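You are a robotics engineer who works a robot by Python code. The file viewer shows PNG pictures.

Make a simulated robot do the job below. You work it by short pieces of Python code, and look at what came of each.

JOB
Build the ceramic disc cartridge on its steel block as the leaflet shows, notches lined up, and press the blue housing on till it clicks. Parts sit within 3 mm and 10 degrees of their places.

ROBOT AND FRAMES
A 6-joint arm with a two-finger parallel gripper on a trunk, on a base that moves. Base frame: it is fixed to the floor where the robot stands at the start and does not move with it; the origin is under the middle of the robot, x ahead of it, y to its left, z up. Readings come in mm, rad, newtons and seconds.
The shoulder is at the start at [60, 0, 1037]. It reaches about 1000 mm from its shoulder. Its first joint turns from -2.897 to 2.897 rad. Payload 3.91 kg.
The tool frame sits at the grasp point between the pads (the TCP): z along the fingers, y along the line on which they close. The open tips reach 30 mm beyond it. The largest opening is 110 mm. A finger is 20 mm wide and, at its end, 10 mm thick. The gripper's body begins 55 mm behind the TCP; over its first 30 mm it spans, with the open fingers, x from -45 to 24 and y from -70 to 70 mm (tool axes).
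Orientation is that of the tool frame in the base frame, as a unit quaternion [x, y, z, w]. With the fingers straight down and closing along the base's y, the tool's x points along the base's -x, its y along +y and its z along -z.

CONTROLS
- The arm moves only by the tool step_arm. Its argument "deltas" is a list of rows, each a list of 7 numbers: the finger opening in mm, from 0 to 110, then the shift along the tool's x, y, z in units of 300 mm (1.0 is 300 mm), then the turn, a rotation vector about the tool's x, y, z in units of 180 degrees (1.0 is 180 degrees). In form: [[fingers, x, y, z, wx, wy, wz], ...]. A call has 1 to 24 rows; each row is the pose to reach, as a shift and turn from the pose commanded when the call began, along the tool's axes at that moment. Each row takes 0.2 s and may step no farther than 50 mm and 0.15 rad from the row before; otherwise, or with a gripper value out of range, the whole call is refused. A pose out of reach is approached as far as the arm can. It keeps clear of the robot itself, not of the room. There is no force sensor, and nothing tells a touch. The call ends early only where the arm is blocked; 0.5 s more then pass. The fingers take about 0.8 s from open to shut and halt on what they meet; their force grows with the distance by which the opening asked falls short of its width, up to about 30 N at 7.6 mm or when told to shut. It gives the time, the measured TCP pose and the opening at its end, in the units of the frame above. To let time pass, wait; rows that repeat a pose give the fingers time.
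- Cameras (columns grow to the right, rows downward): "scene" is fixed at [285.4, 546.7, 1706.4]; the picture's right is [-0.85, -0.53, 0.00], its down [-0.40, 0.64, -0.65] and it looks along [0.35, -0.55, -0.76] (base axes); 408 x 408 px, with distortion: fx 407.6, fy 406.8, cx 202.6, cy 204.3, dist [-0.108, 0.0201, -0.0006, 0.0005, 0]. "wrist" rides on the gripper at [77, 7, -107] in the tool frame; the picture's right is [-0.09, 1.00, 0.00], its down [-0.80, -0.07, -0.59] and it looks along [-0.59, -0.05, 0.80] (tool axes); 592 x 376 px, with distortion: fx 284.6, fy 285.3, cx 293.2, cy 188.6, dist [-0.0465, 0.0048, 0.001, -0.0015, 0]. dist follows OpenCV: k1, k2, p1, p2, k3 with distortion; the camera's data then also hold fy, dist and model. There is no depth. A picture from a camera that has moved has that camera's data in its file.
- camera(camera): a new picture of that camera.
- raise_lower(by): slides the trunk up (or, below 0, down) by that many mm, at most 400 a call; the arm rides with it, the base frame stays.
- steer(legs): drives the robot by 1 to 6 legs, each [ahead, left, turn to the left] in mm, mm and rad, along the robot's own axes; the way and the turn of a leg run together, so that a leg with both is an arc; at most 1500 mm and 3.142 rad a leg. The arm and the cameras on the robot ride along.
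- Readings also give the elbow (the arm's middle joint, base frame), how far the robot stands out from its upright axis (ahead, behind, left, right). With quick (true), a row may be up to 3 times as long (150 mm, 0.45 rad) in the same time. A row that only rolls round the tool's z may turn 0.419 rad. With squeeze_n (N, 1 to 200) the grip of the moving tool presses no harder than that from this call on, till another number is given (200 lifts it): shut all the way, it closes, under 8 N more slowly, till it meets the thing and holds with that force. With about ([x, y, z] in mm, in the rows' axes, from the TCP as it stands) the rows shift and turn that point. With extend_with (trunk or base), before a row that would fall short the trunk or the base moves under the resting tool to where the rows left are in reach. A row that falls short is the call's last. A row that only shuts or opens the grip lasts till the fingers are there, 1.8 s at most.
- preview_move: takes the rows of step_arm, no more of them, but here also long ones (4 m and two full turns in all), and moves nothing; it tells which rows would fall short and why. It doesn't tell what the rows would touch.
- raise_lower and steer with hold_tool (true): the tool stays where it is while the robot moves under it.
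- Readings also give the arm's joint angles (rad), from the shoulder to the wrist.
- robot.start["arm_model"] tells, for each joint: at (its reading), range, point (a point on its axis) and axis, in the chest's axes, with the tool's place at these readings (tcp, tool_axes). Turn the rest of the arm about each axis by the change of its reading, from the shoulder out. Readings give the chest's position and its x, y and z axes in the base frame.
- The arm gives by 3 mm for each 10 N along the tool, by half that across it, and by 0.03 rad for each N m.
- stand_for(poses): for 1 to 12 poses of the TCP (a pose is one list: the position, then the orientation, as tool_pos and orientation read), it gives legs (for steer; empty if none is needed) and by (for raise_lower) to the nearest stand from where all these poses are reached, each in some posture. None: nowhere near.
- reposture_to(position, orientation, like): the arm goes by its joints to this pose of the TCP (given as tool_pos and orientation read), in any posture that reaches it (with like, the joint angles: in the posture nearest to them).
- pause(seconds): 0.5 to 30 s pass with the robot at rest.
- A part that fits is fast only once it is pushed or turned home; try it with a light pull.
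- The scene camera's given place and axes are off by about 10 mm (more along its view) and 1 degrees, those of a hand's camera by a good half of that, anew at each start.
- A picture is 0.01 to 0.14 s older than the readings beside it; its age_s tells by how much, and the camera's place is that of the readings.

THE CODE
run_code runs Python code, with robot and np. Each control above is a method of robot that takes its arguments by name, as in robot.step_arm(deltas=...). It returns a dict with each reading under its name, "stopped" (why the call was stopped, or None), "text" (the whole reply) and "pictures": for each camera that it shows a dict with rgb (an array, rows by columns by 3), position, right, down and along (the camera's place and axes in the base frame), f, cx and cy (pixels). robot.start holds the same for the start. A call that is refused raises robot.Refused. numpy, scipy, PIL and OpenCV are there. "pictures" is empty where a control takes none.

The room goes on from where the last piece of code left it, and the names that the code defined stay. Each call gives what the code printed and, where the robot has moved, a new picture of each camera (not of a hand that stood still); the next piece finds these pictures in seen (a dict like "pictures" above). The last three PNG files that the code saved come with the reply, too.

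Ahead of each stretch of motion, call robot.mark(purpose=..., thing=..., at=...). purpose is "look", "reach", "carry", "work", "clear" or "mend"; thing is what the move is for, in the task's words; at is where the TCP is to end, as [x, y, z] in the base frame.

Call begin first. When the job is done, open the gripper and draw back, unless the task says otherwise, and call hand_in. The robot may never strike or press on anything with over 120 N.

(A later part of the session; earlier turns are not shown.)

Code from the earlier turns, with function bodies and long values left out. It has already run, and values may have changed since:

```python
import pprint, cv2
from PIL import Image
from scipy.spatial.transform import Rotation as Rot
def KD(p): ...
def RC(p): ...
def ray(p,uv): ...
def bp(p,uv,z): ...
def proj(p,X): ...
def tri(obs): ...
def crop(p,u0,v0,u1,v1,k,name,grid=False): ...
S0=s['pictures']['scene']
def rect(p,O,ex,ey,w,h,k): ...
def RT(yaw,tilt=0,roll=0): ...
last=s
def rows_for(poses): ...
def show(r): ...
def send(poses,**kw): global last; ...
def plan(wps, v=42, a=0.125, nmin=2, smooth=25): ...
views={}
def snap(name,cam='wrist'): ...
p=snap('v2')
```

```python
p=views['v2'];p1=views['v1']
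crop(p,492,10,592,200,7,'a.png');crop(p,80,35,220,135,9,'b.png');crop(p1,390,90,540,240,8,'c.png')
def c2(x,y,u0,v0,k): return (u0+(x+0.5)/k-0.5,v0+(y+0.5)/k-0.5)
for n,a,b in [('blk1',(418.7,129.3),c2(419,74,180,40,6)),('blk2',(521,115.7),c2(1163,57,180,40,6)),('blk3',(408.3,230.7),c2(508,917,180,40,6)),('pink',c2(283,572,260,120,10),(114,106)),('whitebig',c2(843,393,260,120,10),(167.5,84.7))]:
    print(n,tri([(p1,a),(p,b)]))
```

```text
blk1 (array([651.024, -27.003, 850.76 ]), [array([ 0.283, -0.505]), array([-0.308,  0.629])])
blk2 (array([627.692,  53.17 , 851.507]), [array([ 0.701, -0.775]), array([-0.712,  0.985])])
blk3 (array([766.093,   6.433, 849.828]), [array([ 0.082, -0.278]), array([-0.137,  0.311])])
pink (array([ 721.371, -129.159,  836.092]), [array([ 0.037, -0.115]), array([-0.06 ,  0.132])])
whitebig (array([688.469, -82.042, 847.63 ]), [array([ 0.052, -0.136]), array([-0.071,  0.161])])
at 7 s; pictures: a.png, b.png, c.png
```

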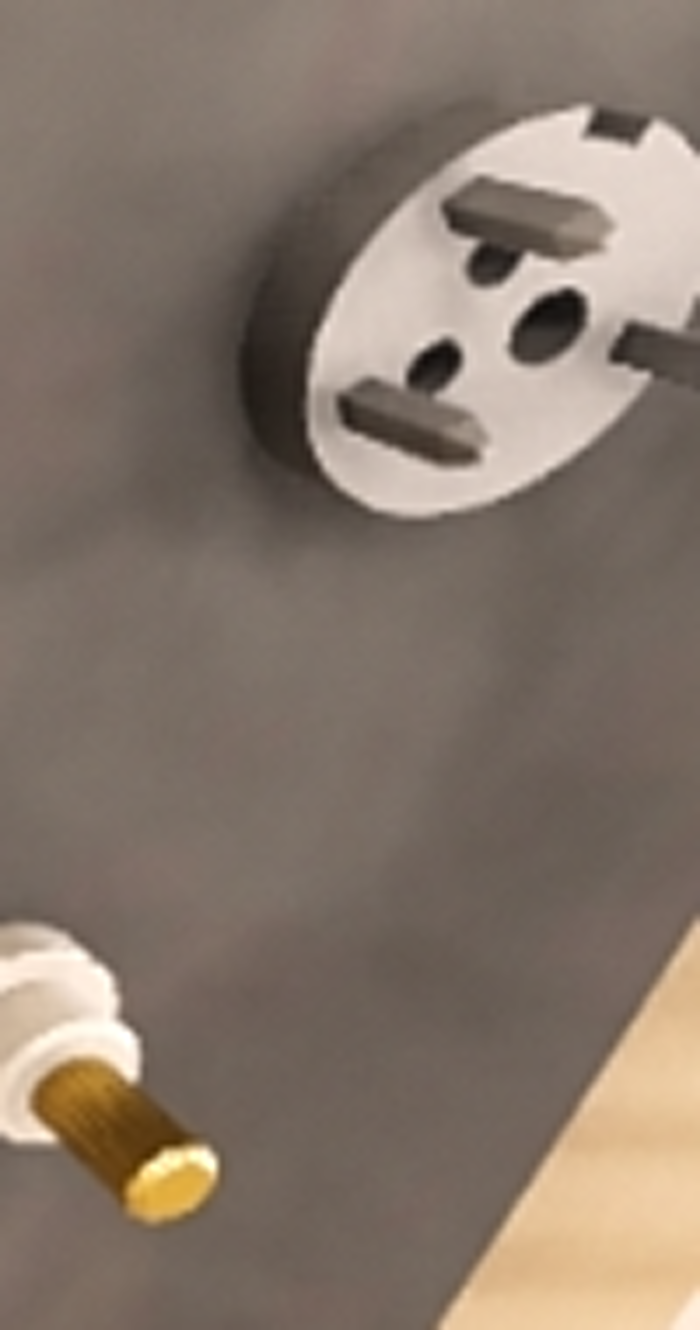

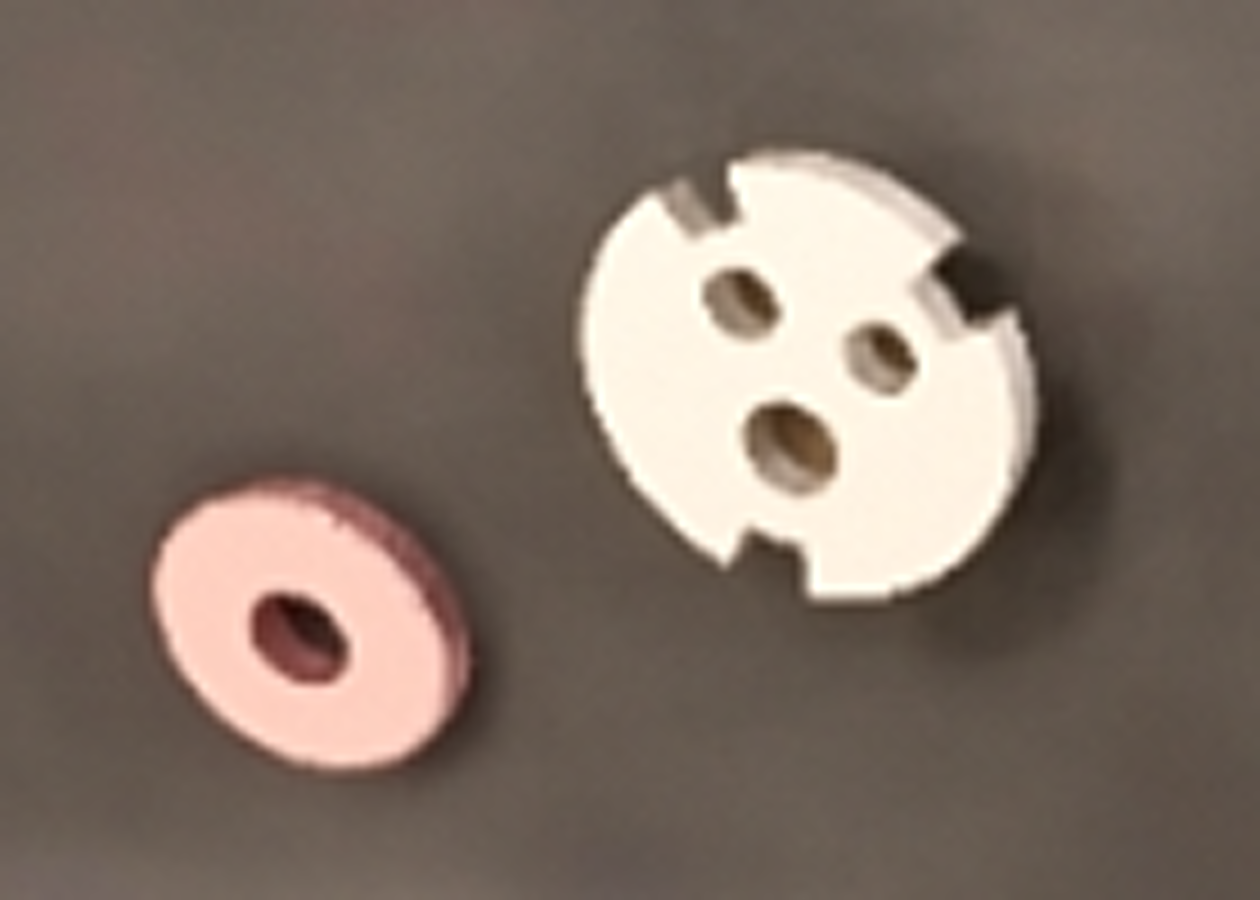

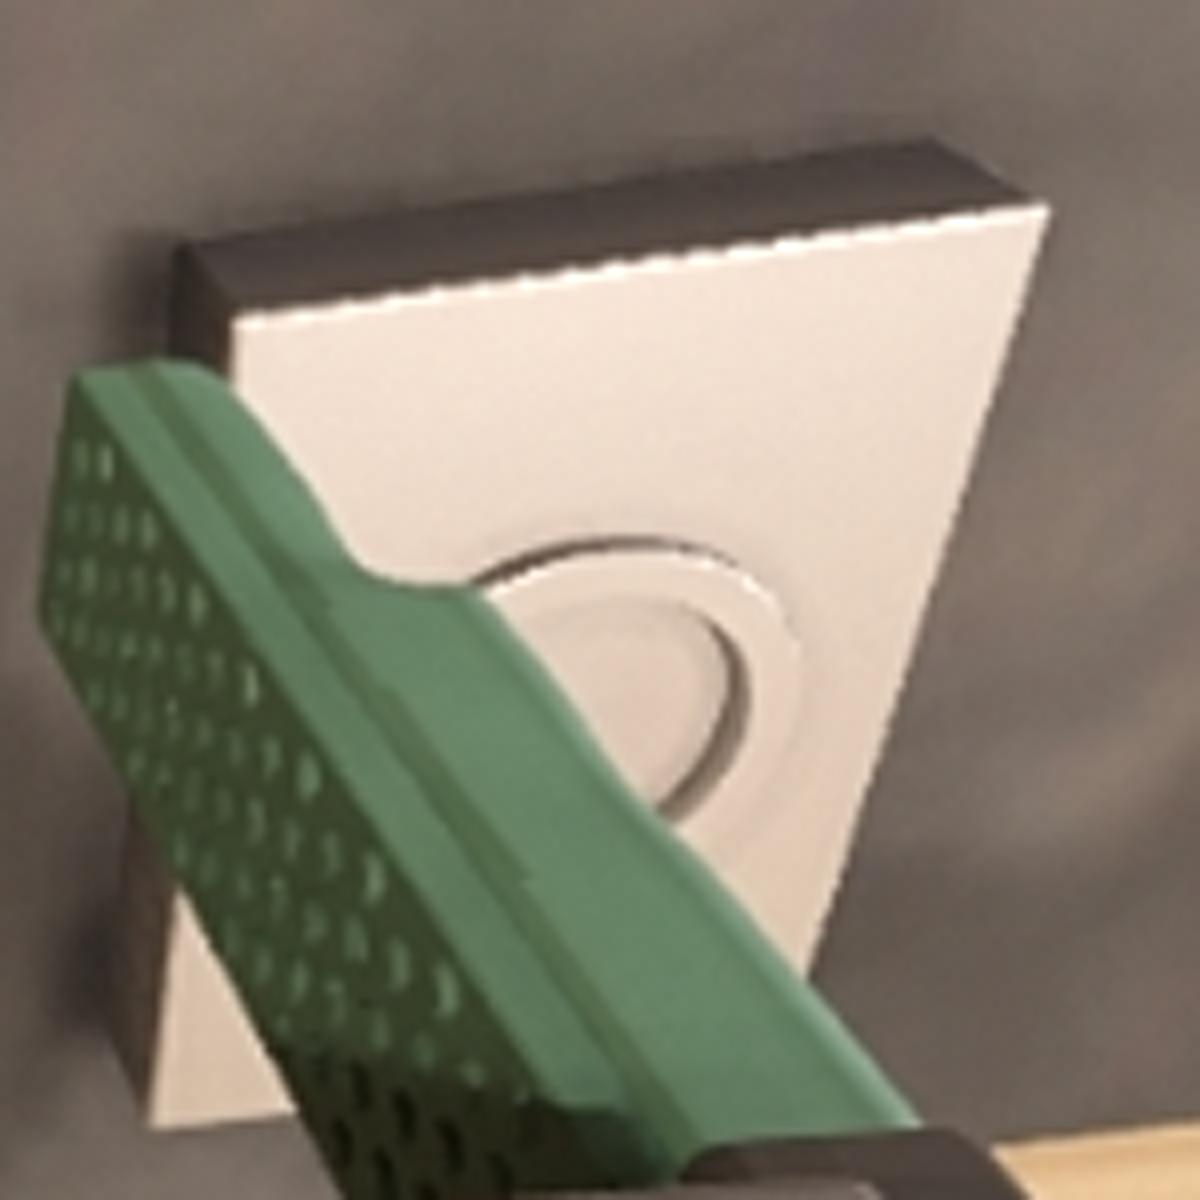

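```python
def top(p,c,z,half=32,k=10,grid=True):
    # image: up=+x, left=+y
    o=rect(p,np.array([c[0]+half,c[1]+half,z]),np.array([0,-1.,0]),np.array([-1.,0,0]),2*half,2*half,k).copy()
    if grid:
        m=int(half*k);cv2.drawMarker(o,(m,m),(0,255,0),cv2.MARKER_CROSS,16,1)
        for t in range(-30,31,10):
            cv2.line(o,(m+t*k,0),(m+t*k,10),(0,255,0),1);cv2.line(o,(0,m+t*k),(10,m+t*k),(0,255,0),1)
    return o
p=views['v2'];p1=views['v1']
cR=bp(p1,(230.3,65.6),845);cW=bp(p,(169.5,77),848);cB=bp(p,(565,54),842);cK=bp(p,(310.5,130.5),853);cH=bp(p1,(314,84.5),875);cP=bp(p,(114,106),836);cS=bp(p,(491,156),838)
print(cR,cW,cB,cK,cH,cP,cS)
Image.fromarray(np.vstack([np.hstack([top(p1,cR,845,k=8),top(p,cW,848,k=8),top(p,cB,842,k=8)]),np.hstack([top(p,cK,853,k=8),top(p1,cH,875,k=8),top(p,cP,836,k=8)])])).save('a.png')
```

```text
[ 621.241 -182.591  845.   ] [682.153 -80.505 848.   ] [591.146 193.045 842.   ] [694.351  29.302 853.   ] [ 619.384 -121.688  875.   ] [ 721.289 -129.149  836.   ] [681.076 197.117 838.   ]
at 7 s; pictures: a.png
```

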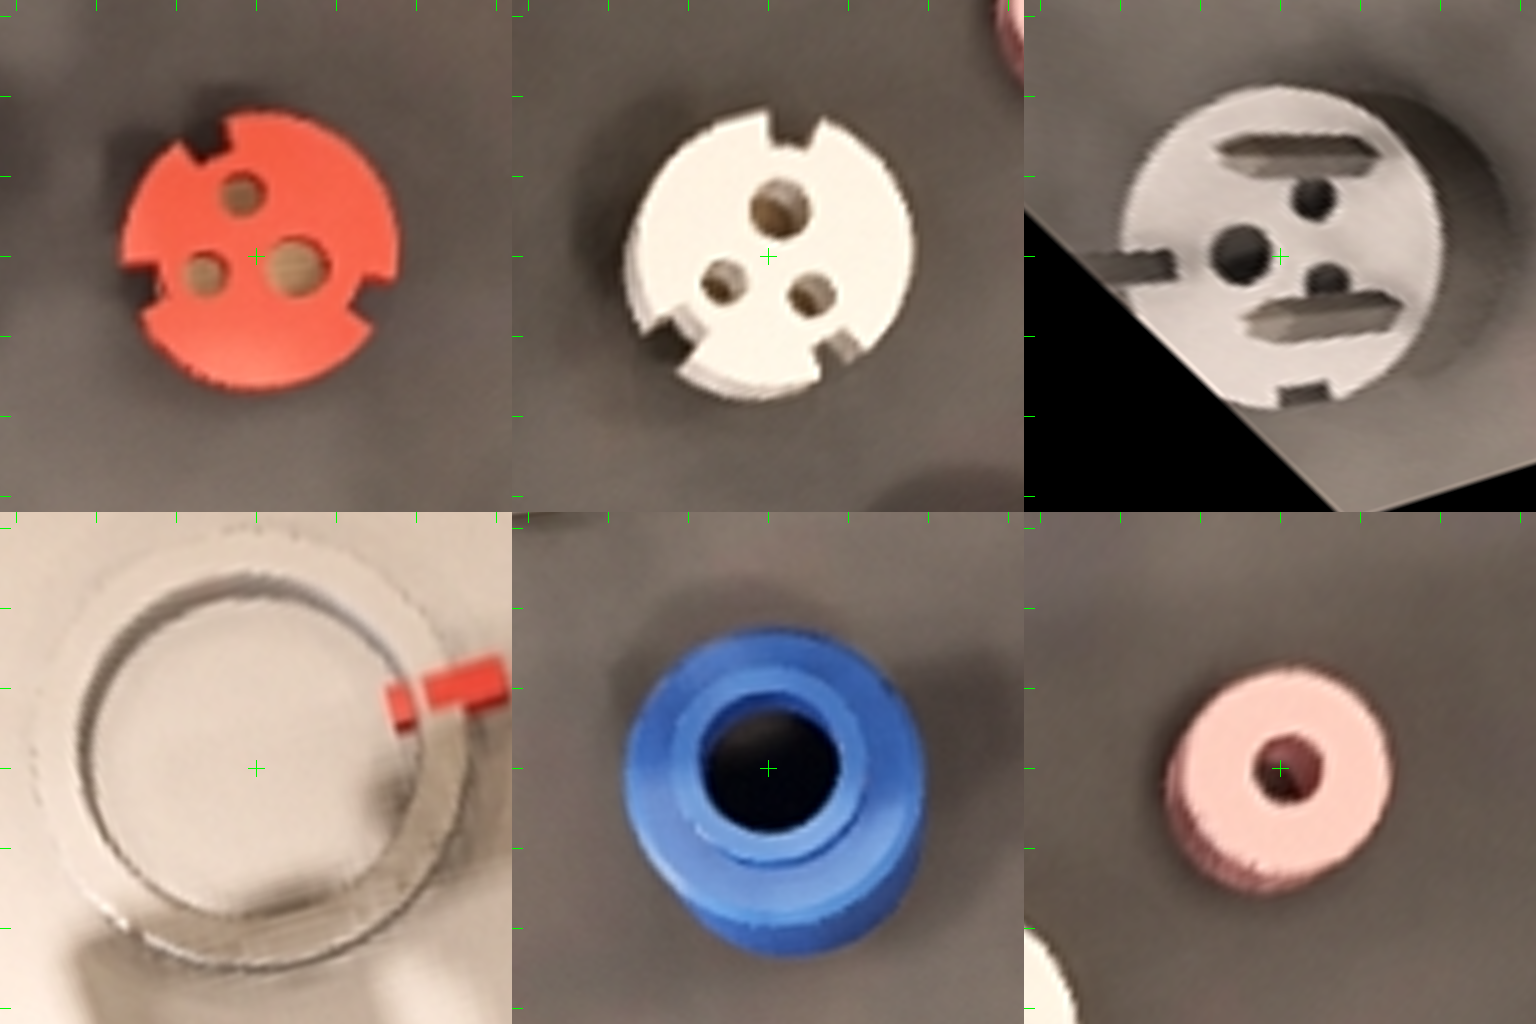

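```python
robot.mark(purpose="look",thing="leaflet",at=[795,122,1055])
pl=plan([((795,122,1055),RT(18,25),90)],a=0.1)
print(robot.preview_move(deltas=rows_for(pl))['text'])
send(pl)
p=snap('v3')
Image.fromarray(cv2.resize(p['rgb'][::-1,::-1].copy(),None,fx=2.7,fy=2.7,interpolation=cv2.INTER_CUBIC)).save('a.png')
```

```text
every row is in reach
t 8.4 pos [794.5, 123.9, 1056.0] err [-0.5  1.9  1. ] rot err [-0.291  0.148  0.218] yaw 18.22 w 90.9 stopped None q [-0.246, 0.901, 0.0, 0.803, 0.031, 1.004, -0.084]
at 8 s; pictures: scene, wrist, a.png
```

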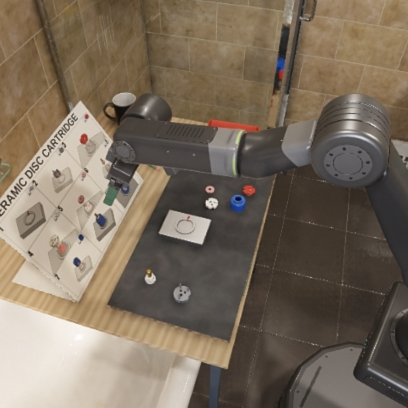

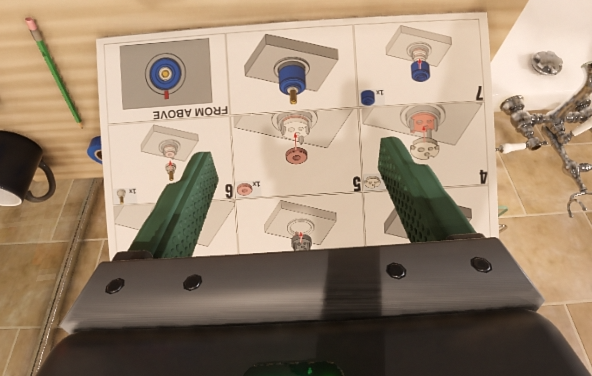

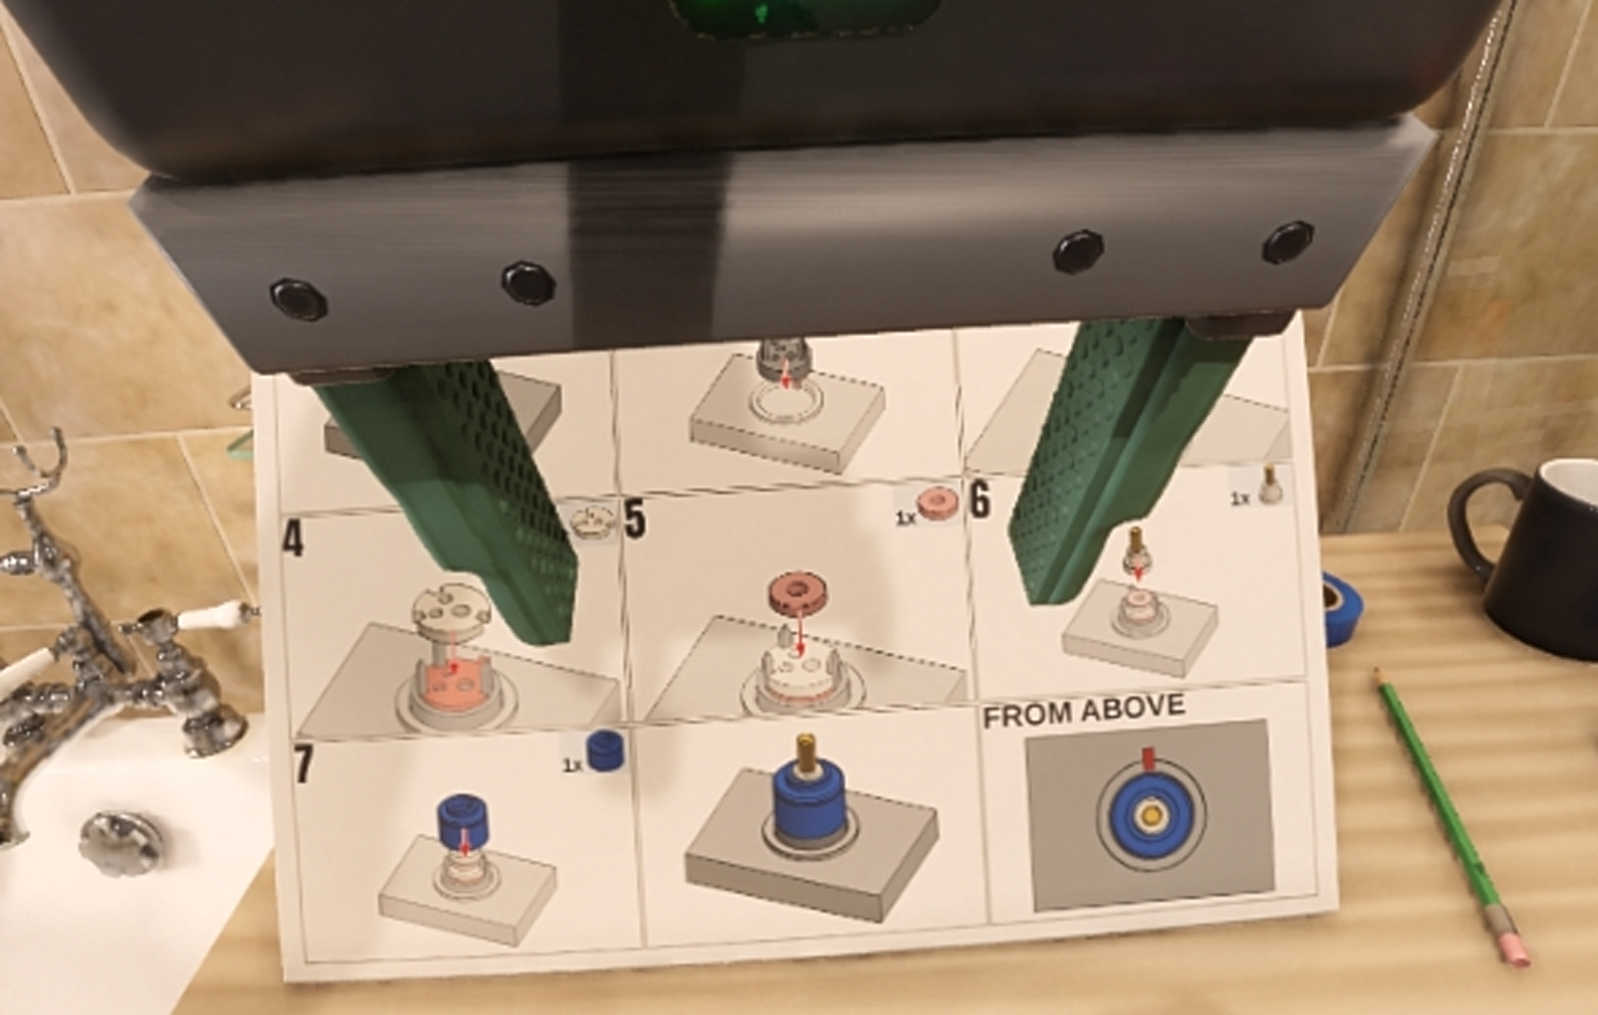

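```python
f=views['v3']['rgb'][::-1,::-1].copy()
crop(f,130,195,460,275,5,'a.png');crop(f,130,265,490,355,4.5,'b.png');crop(f,240,115,340,180,10,'c.png');
```

```text
at 8 s; pictures: a.png, b.png, c.png
```

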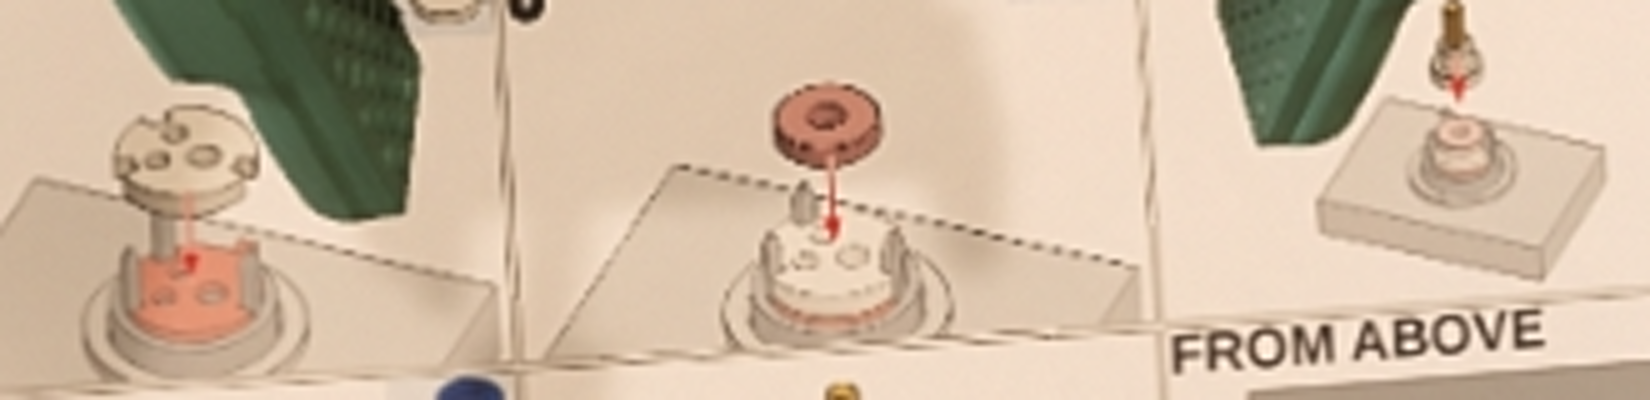

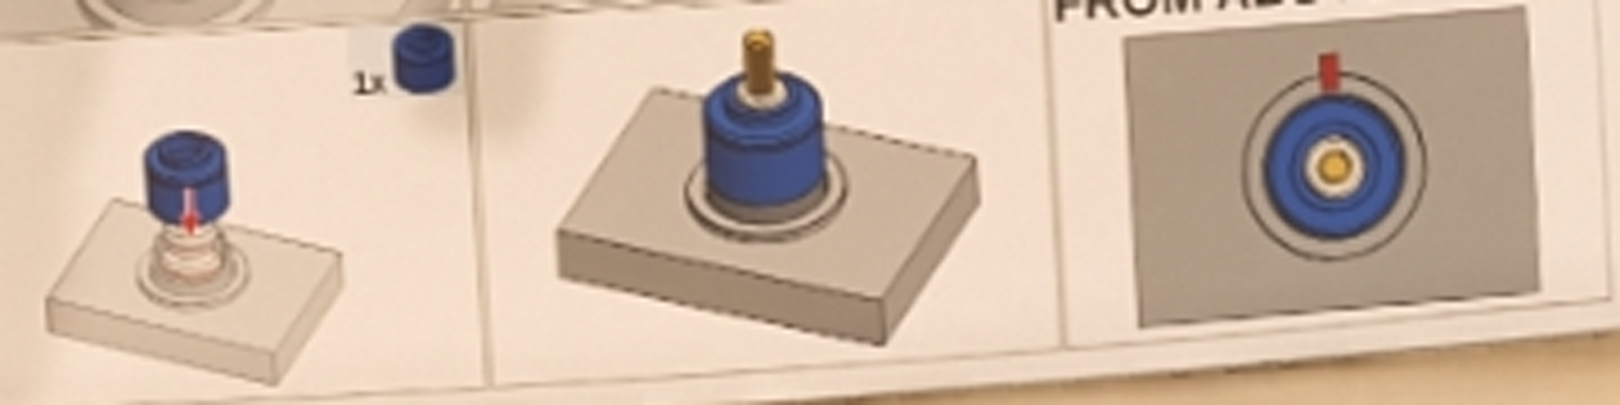

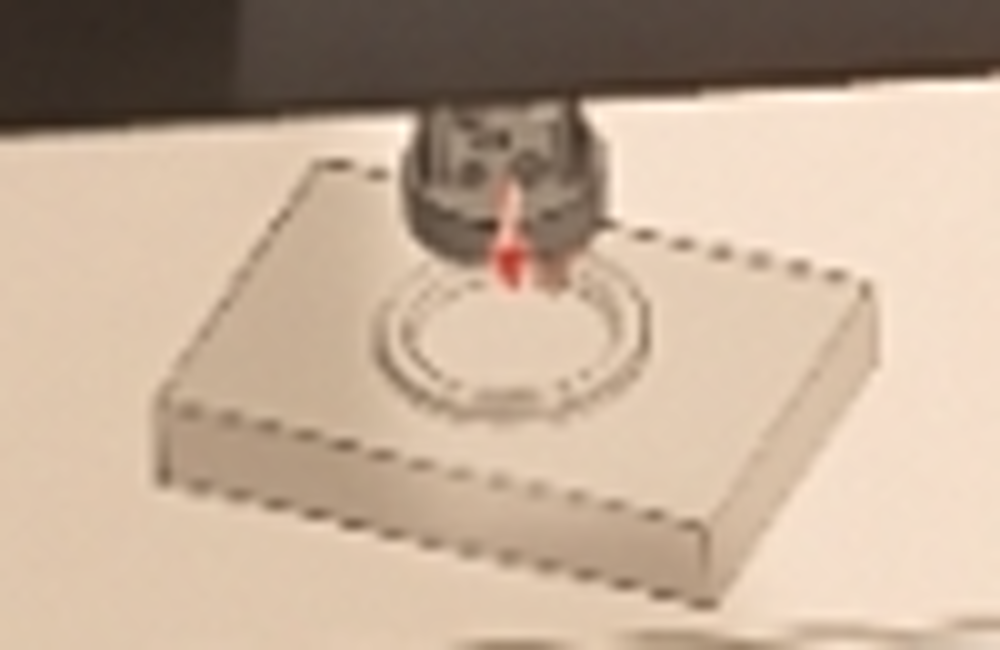

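```python
robot.mark(purpose="reach",thing="grey base",at=[590,192,912])
send(plan([((610,186,965),RT(10,0),72),((590,192,912),RT(8.5),66)],a=0.11))
p=snap('v4')
crop(p,200,40,420,260,6,'a.png');
```

```text
t 10.9 pos [590.6, 193.1, 911.8] err [ 0.6  1.1 -0.2] rot err [-0.106 -0.123 -0.01 ] yaw 8.49 w 70.5 stopped None q [-0.464, 0.845, 0.0, 1.321, -0.003, 0.972, 0.319]
at 11 s; pictures: scene, wrist, a.png
```

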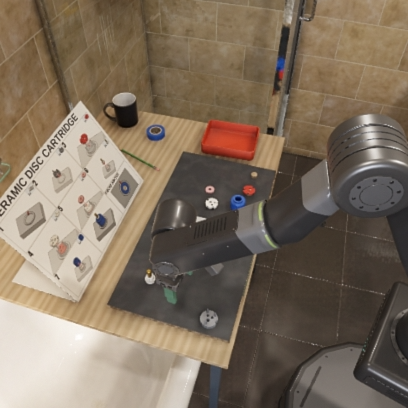

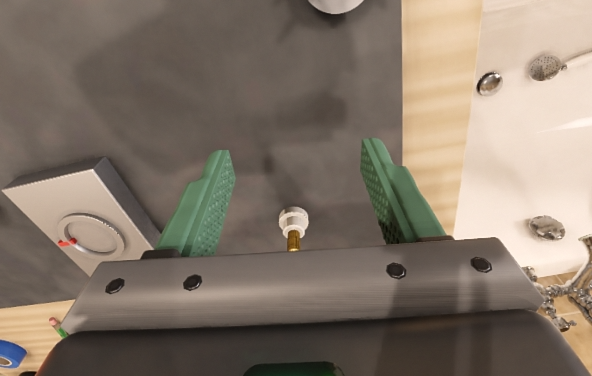

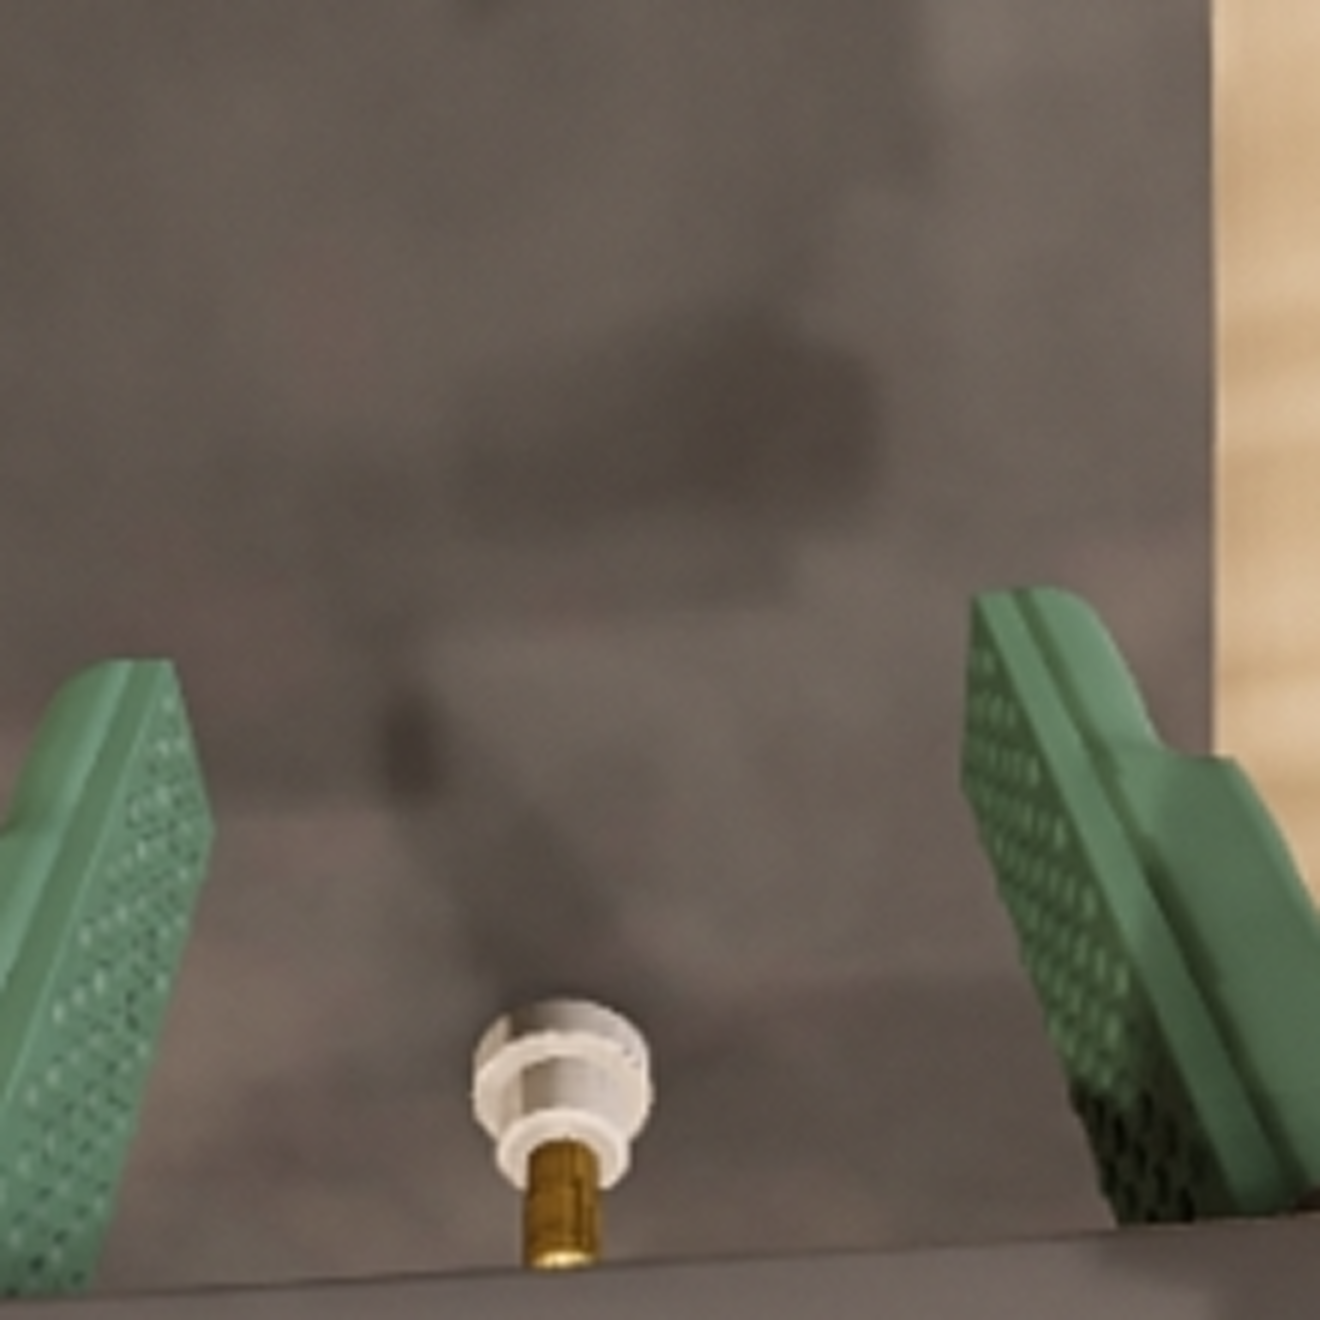

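```python
p=snap('v4b');S1=snap('s1','scene')
a=crop(S0,130,170,280,340,5,'a.png');b=crop(S1,130,170,280,340,5,'a.png');Image.fromarray(np.hstack([a,b])).save('a.png')
print(last['text'])
print(bp(S0,(182,294),842),bp(S1,(208.7,318.5),842))
crop(p,280,0,400,60,8,'b.png')
print('blk',bp(p,[(2,190),(94,167)],850.7))
print('stem',bp(p,c2(562,1090,200,40,6),838))
print('base edge',bp(p,[(335,14),(308,0),(364,0)],842))
```

```text
time_s: 10.9
tool_pos: [590.6, 193.1, 911.8]
orientation: [-0.074, 0.997, -0.001, 0.001]
width: 70.5
joint angles: [-0.464, 0.845, 0.0, 1.321, -0.003, 0.972, 0.319]
elbow: [318.4, 128.0, 1357.8]
joints allow a turn about the tool's z of: [2.618, -3.316]
trunk travel left (down, up): [-452.0, 88.0]
robot x, y, heading: [-1.2, -0.5, 0.004]
stands out: [638.0, 280.0, 305.0, 280.0]
chest position: [1.4, 2.4, 1037.2]
chest axes: [[1.0, 0.0, -0.0014], [0.0, 1.0, -0.0009], [0.0014, 0.0009, 1.0]]
[572.514 178.311 842.   ] [486.387 198.244 842.   ]
blk [[654.381 -28.817 850.7  ]
 [628.958  53.167 850.7  ]]
stem [684.207 198.712 838.   ]
base edge [[527.284 211.772 842.   ]
 [521.78  196.637 842.   ]
 [519.675 226.204 842.   ]]
at 11 s; pictures: a.png, b.png
```

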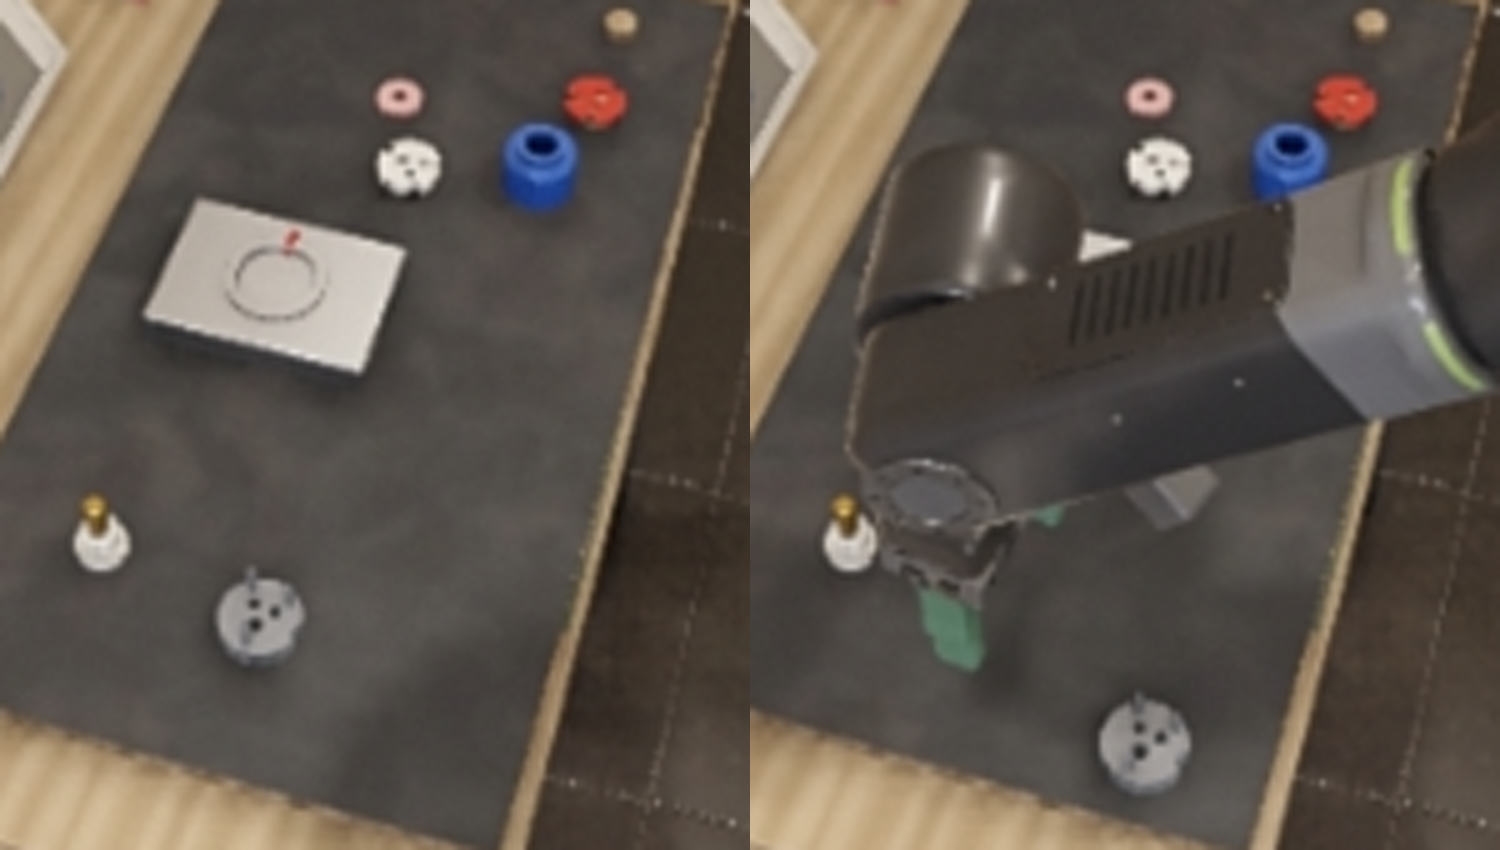

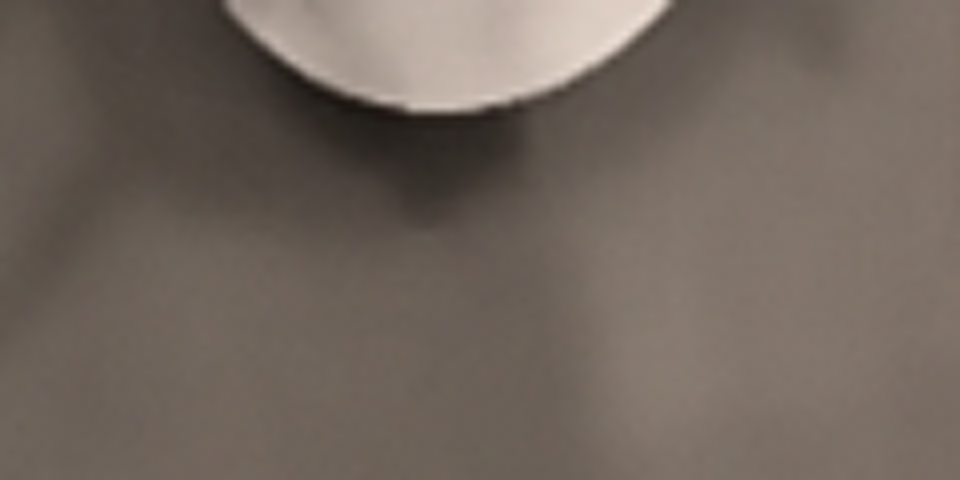

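```python
robot.mark(purpose="reach",thing="grey base",at=[507,210,910])
pl=plan([((507,210,910),RT(8.5),66)],v=35)
send(pl)
p=snap('v5')
crop(p,200,40,420,260,6,'a.png');
```

```text
t 12.1 pos [506.0, 211.6, 910.7] err [-1.   1.6  0.7] rot err [-0.212 -0.246 -0.01 ] yaw 8.49 w 65.8 stopped None q [-0.576, 0.73, 0.0, 1.559, -0.007, 0.85, 0.431]
at 12 s; pictures: scene, wrist, a.png
```

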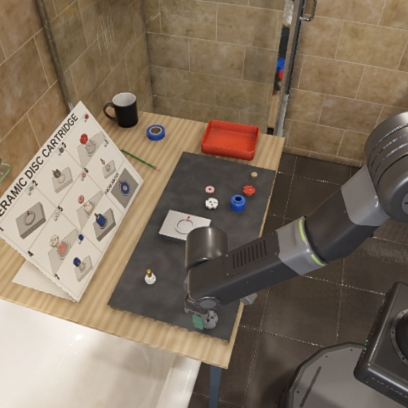

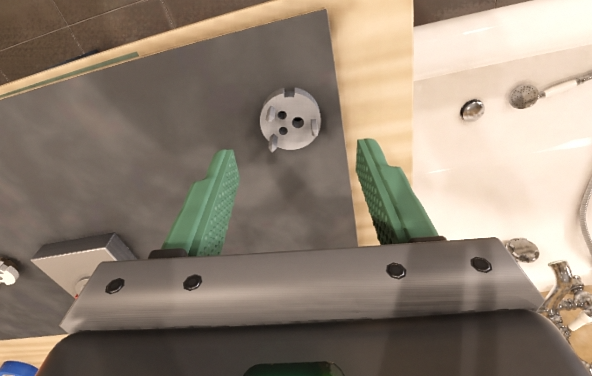

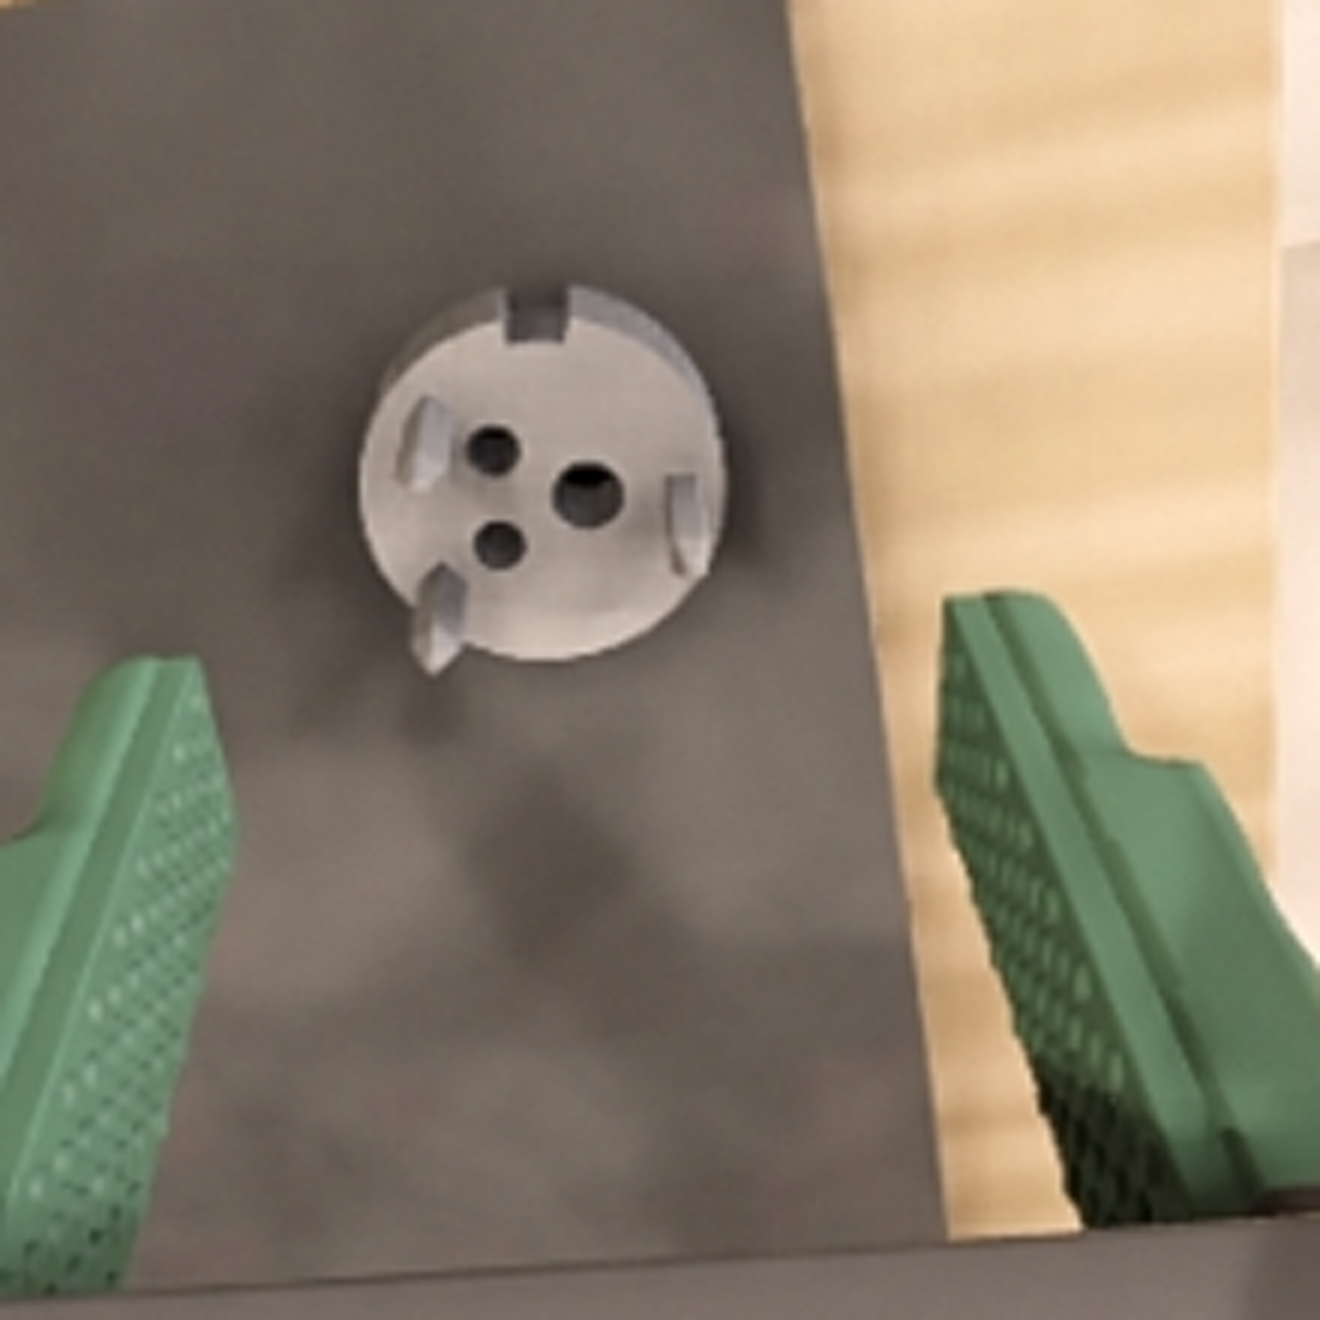

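```python
for n,p in views.items():
    if n[0]=='v':
        print(n,p['width'],p['tool_R'].T@(p['position']-p['tool_pos']),(p['tool_R'].T@RC(p)).T.ravel().round(4))
ims=[]
for n,(ul,ur) in {'v2':(170,385),'v4':(205,350),'v5':(208,346)}.items():
    p=views[n]
    ims.append(np.vstack([crop(p,ul,142,ul+40,192,12,'a.png'),crop(p,ur,130,ur+40,180,12,'a.png')]))
Image.fromarray(np.hstack(ims)).save('a.png')
```

```text
v1 110.0 [  77.003    7.403 -107.854] [-0.086  0.996 -0.004 -0.802 -0.072 -0.594 -0.592 -0.048  0.805]
v2 110.0 [  77.583    7.553 -107.867] [-0.086  0.996 -0.    -0.802 -0.069 -0.593 -0.591 -0.051  0.805]
v3 90.9 [  76.755    6.513 -107.25 ] [-0.09   0.996 -0.001 -0.801 -0.073 -0.594 -0.592 -0.052  0.804]
v4 70.5 [  76.271    6.331 -107.455] [-0.087  0.996 -0.002 -0.799 -0.071 -0.597 -0.595 -0.051  0.802]
v4b 70.5 [  76.271    6.331 -107.455] [-0.087  0.996 -0.002 -0.799 -0.071 -0.597 -0.595 -0.051  0.802]
v5 65.8 [  76.888    6.728 -107.715] [-0.088  0.996 -0.001 -0.8   -0.072 -0.596 -0.594 -0.052  0.803]
at 12 s; pictures: a.png
```

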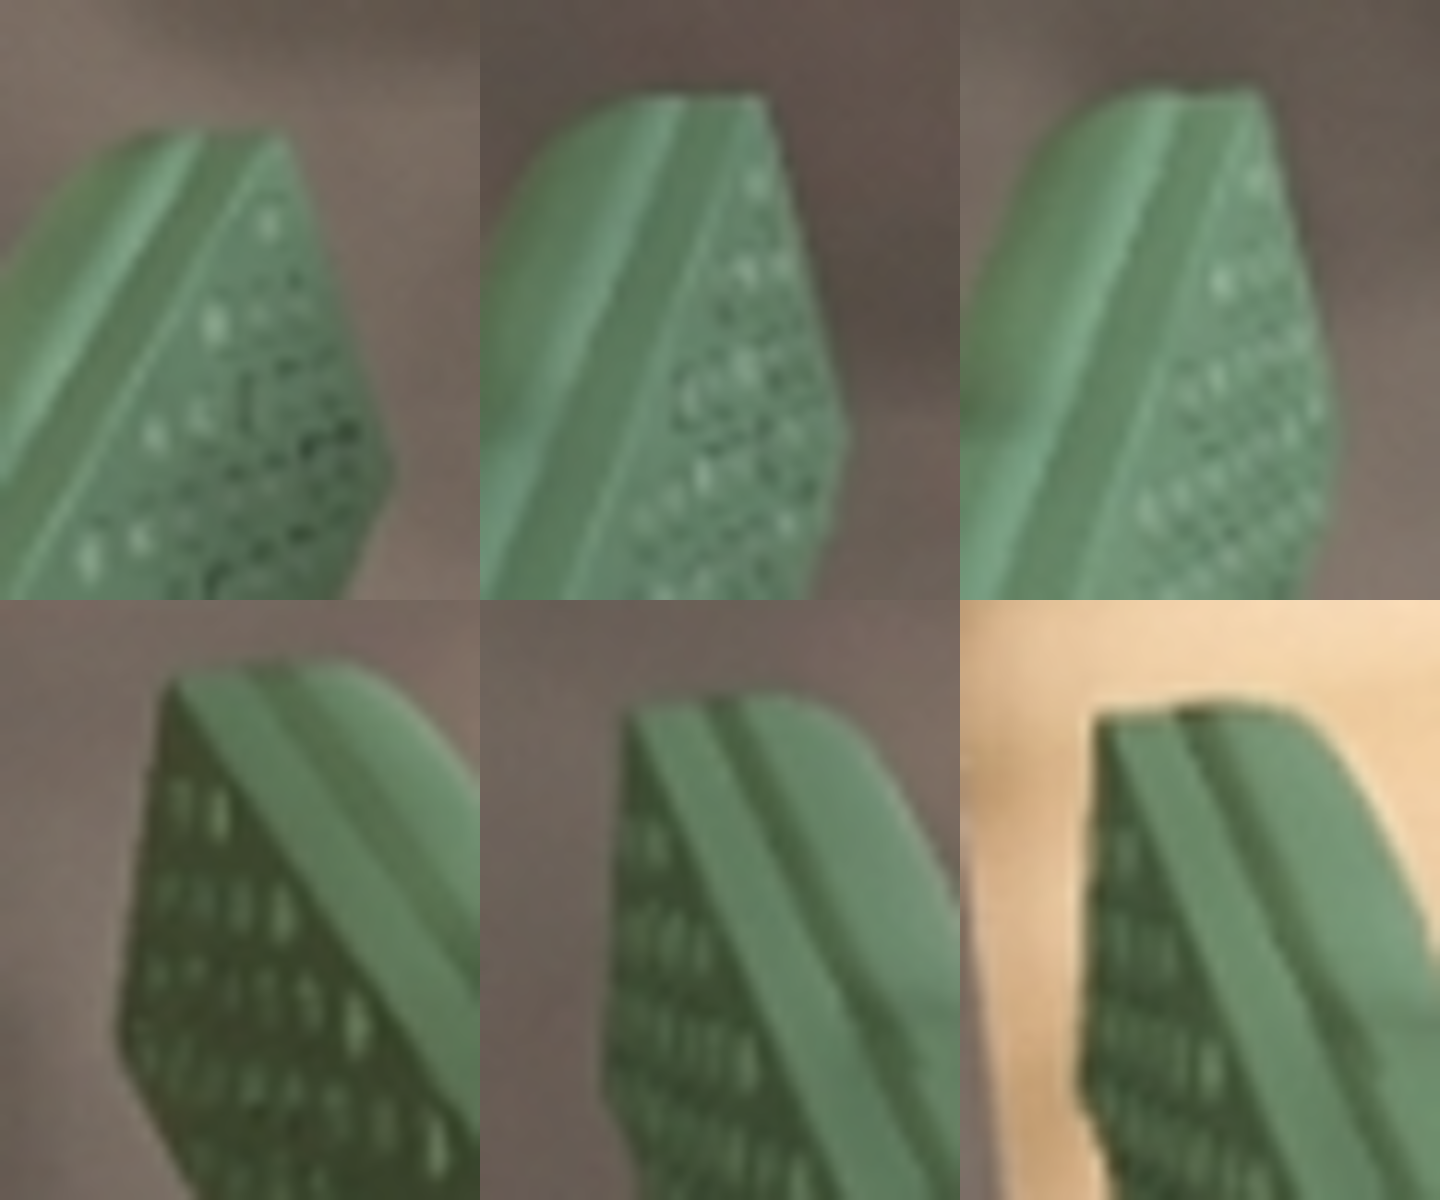

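```python
vs=['v1','v2','v3','v4','v5']
tn=np.mean([views[n]['tool_R'].T@(views[n]['position']-views[n]['tool_pos']) for n in vs],0)
Rn=Rot.from_matrix([views[n]['tool_R'].T@RC(views[n]) for n in vs]).mean().as_matrix()
print(tn,Rn.T)
def mk(p,pos,R):
    q=dict(p);q['position']=np.array(pos);q['right'],q['down'],q['along']=R.T;return q
CT=mk(views['v5'],tn,Rn)
fing={110:[c2(287,131,170,142,12),c2(395,472,170,142,12),c2(166,679,385,130,12)-np.array([0,50]),c2(116,1047,385,130,12)-np.array([0,50])],
70.5:[c2(767-480,95,205,142,12),c2(851-480,435,205,142,12),c2(626-480,709-600,350,130,12),c2(601-480,1088-600,350,130,12)],
65.8:[c2(1263-960,91,208,142,12),c2(1345-960,435,208,142,12),c2(1095-960,713-600,346,130,12),c2(1077-960,1092-600,346,130,12)]}
for w,uv in fing.items():
    P=bp(CT,uv,30);print(w,P.ravel(),np.linalg.norm(P[0]-P[2]),np.linalg.norm(P[1]-P[3]))
```

```text
[  76.9      6.906 -107.628] [[-0.087  0.996 -0.002]
 [-0.801 -0.071 -0.595]
 [-0.593 -0.051  0.804]]
110 [  5.055 -54.465  30.    -14.106 -54.725  30.      5.166  57.261  30.    -14.18   57.322  30.   ] 111.72642849263167 112.04713820572641
70.5 [  5.099 -34.734  30.    -13.701 -34.772  30.      5.292  37.659  30.    -14.812  37.512  30.   ] 72.3928391024377 72.2925937364281
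65.8 [  5.084 -32.324  30.    -13.92  -32.337  30.      5.314  35.029  30.    -14.825  35.018  30.   ] 67.35311095858998 67.36139550861407
at 12 s; pictures: none, as the robot has not moved
```

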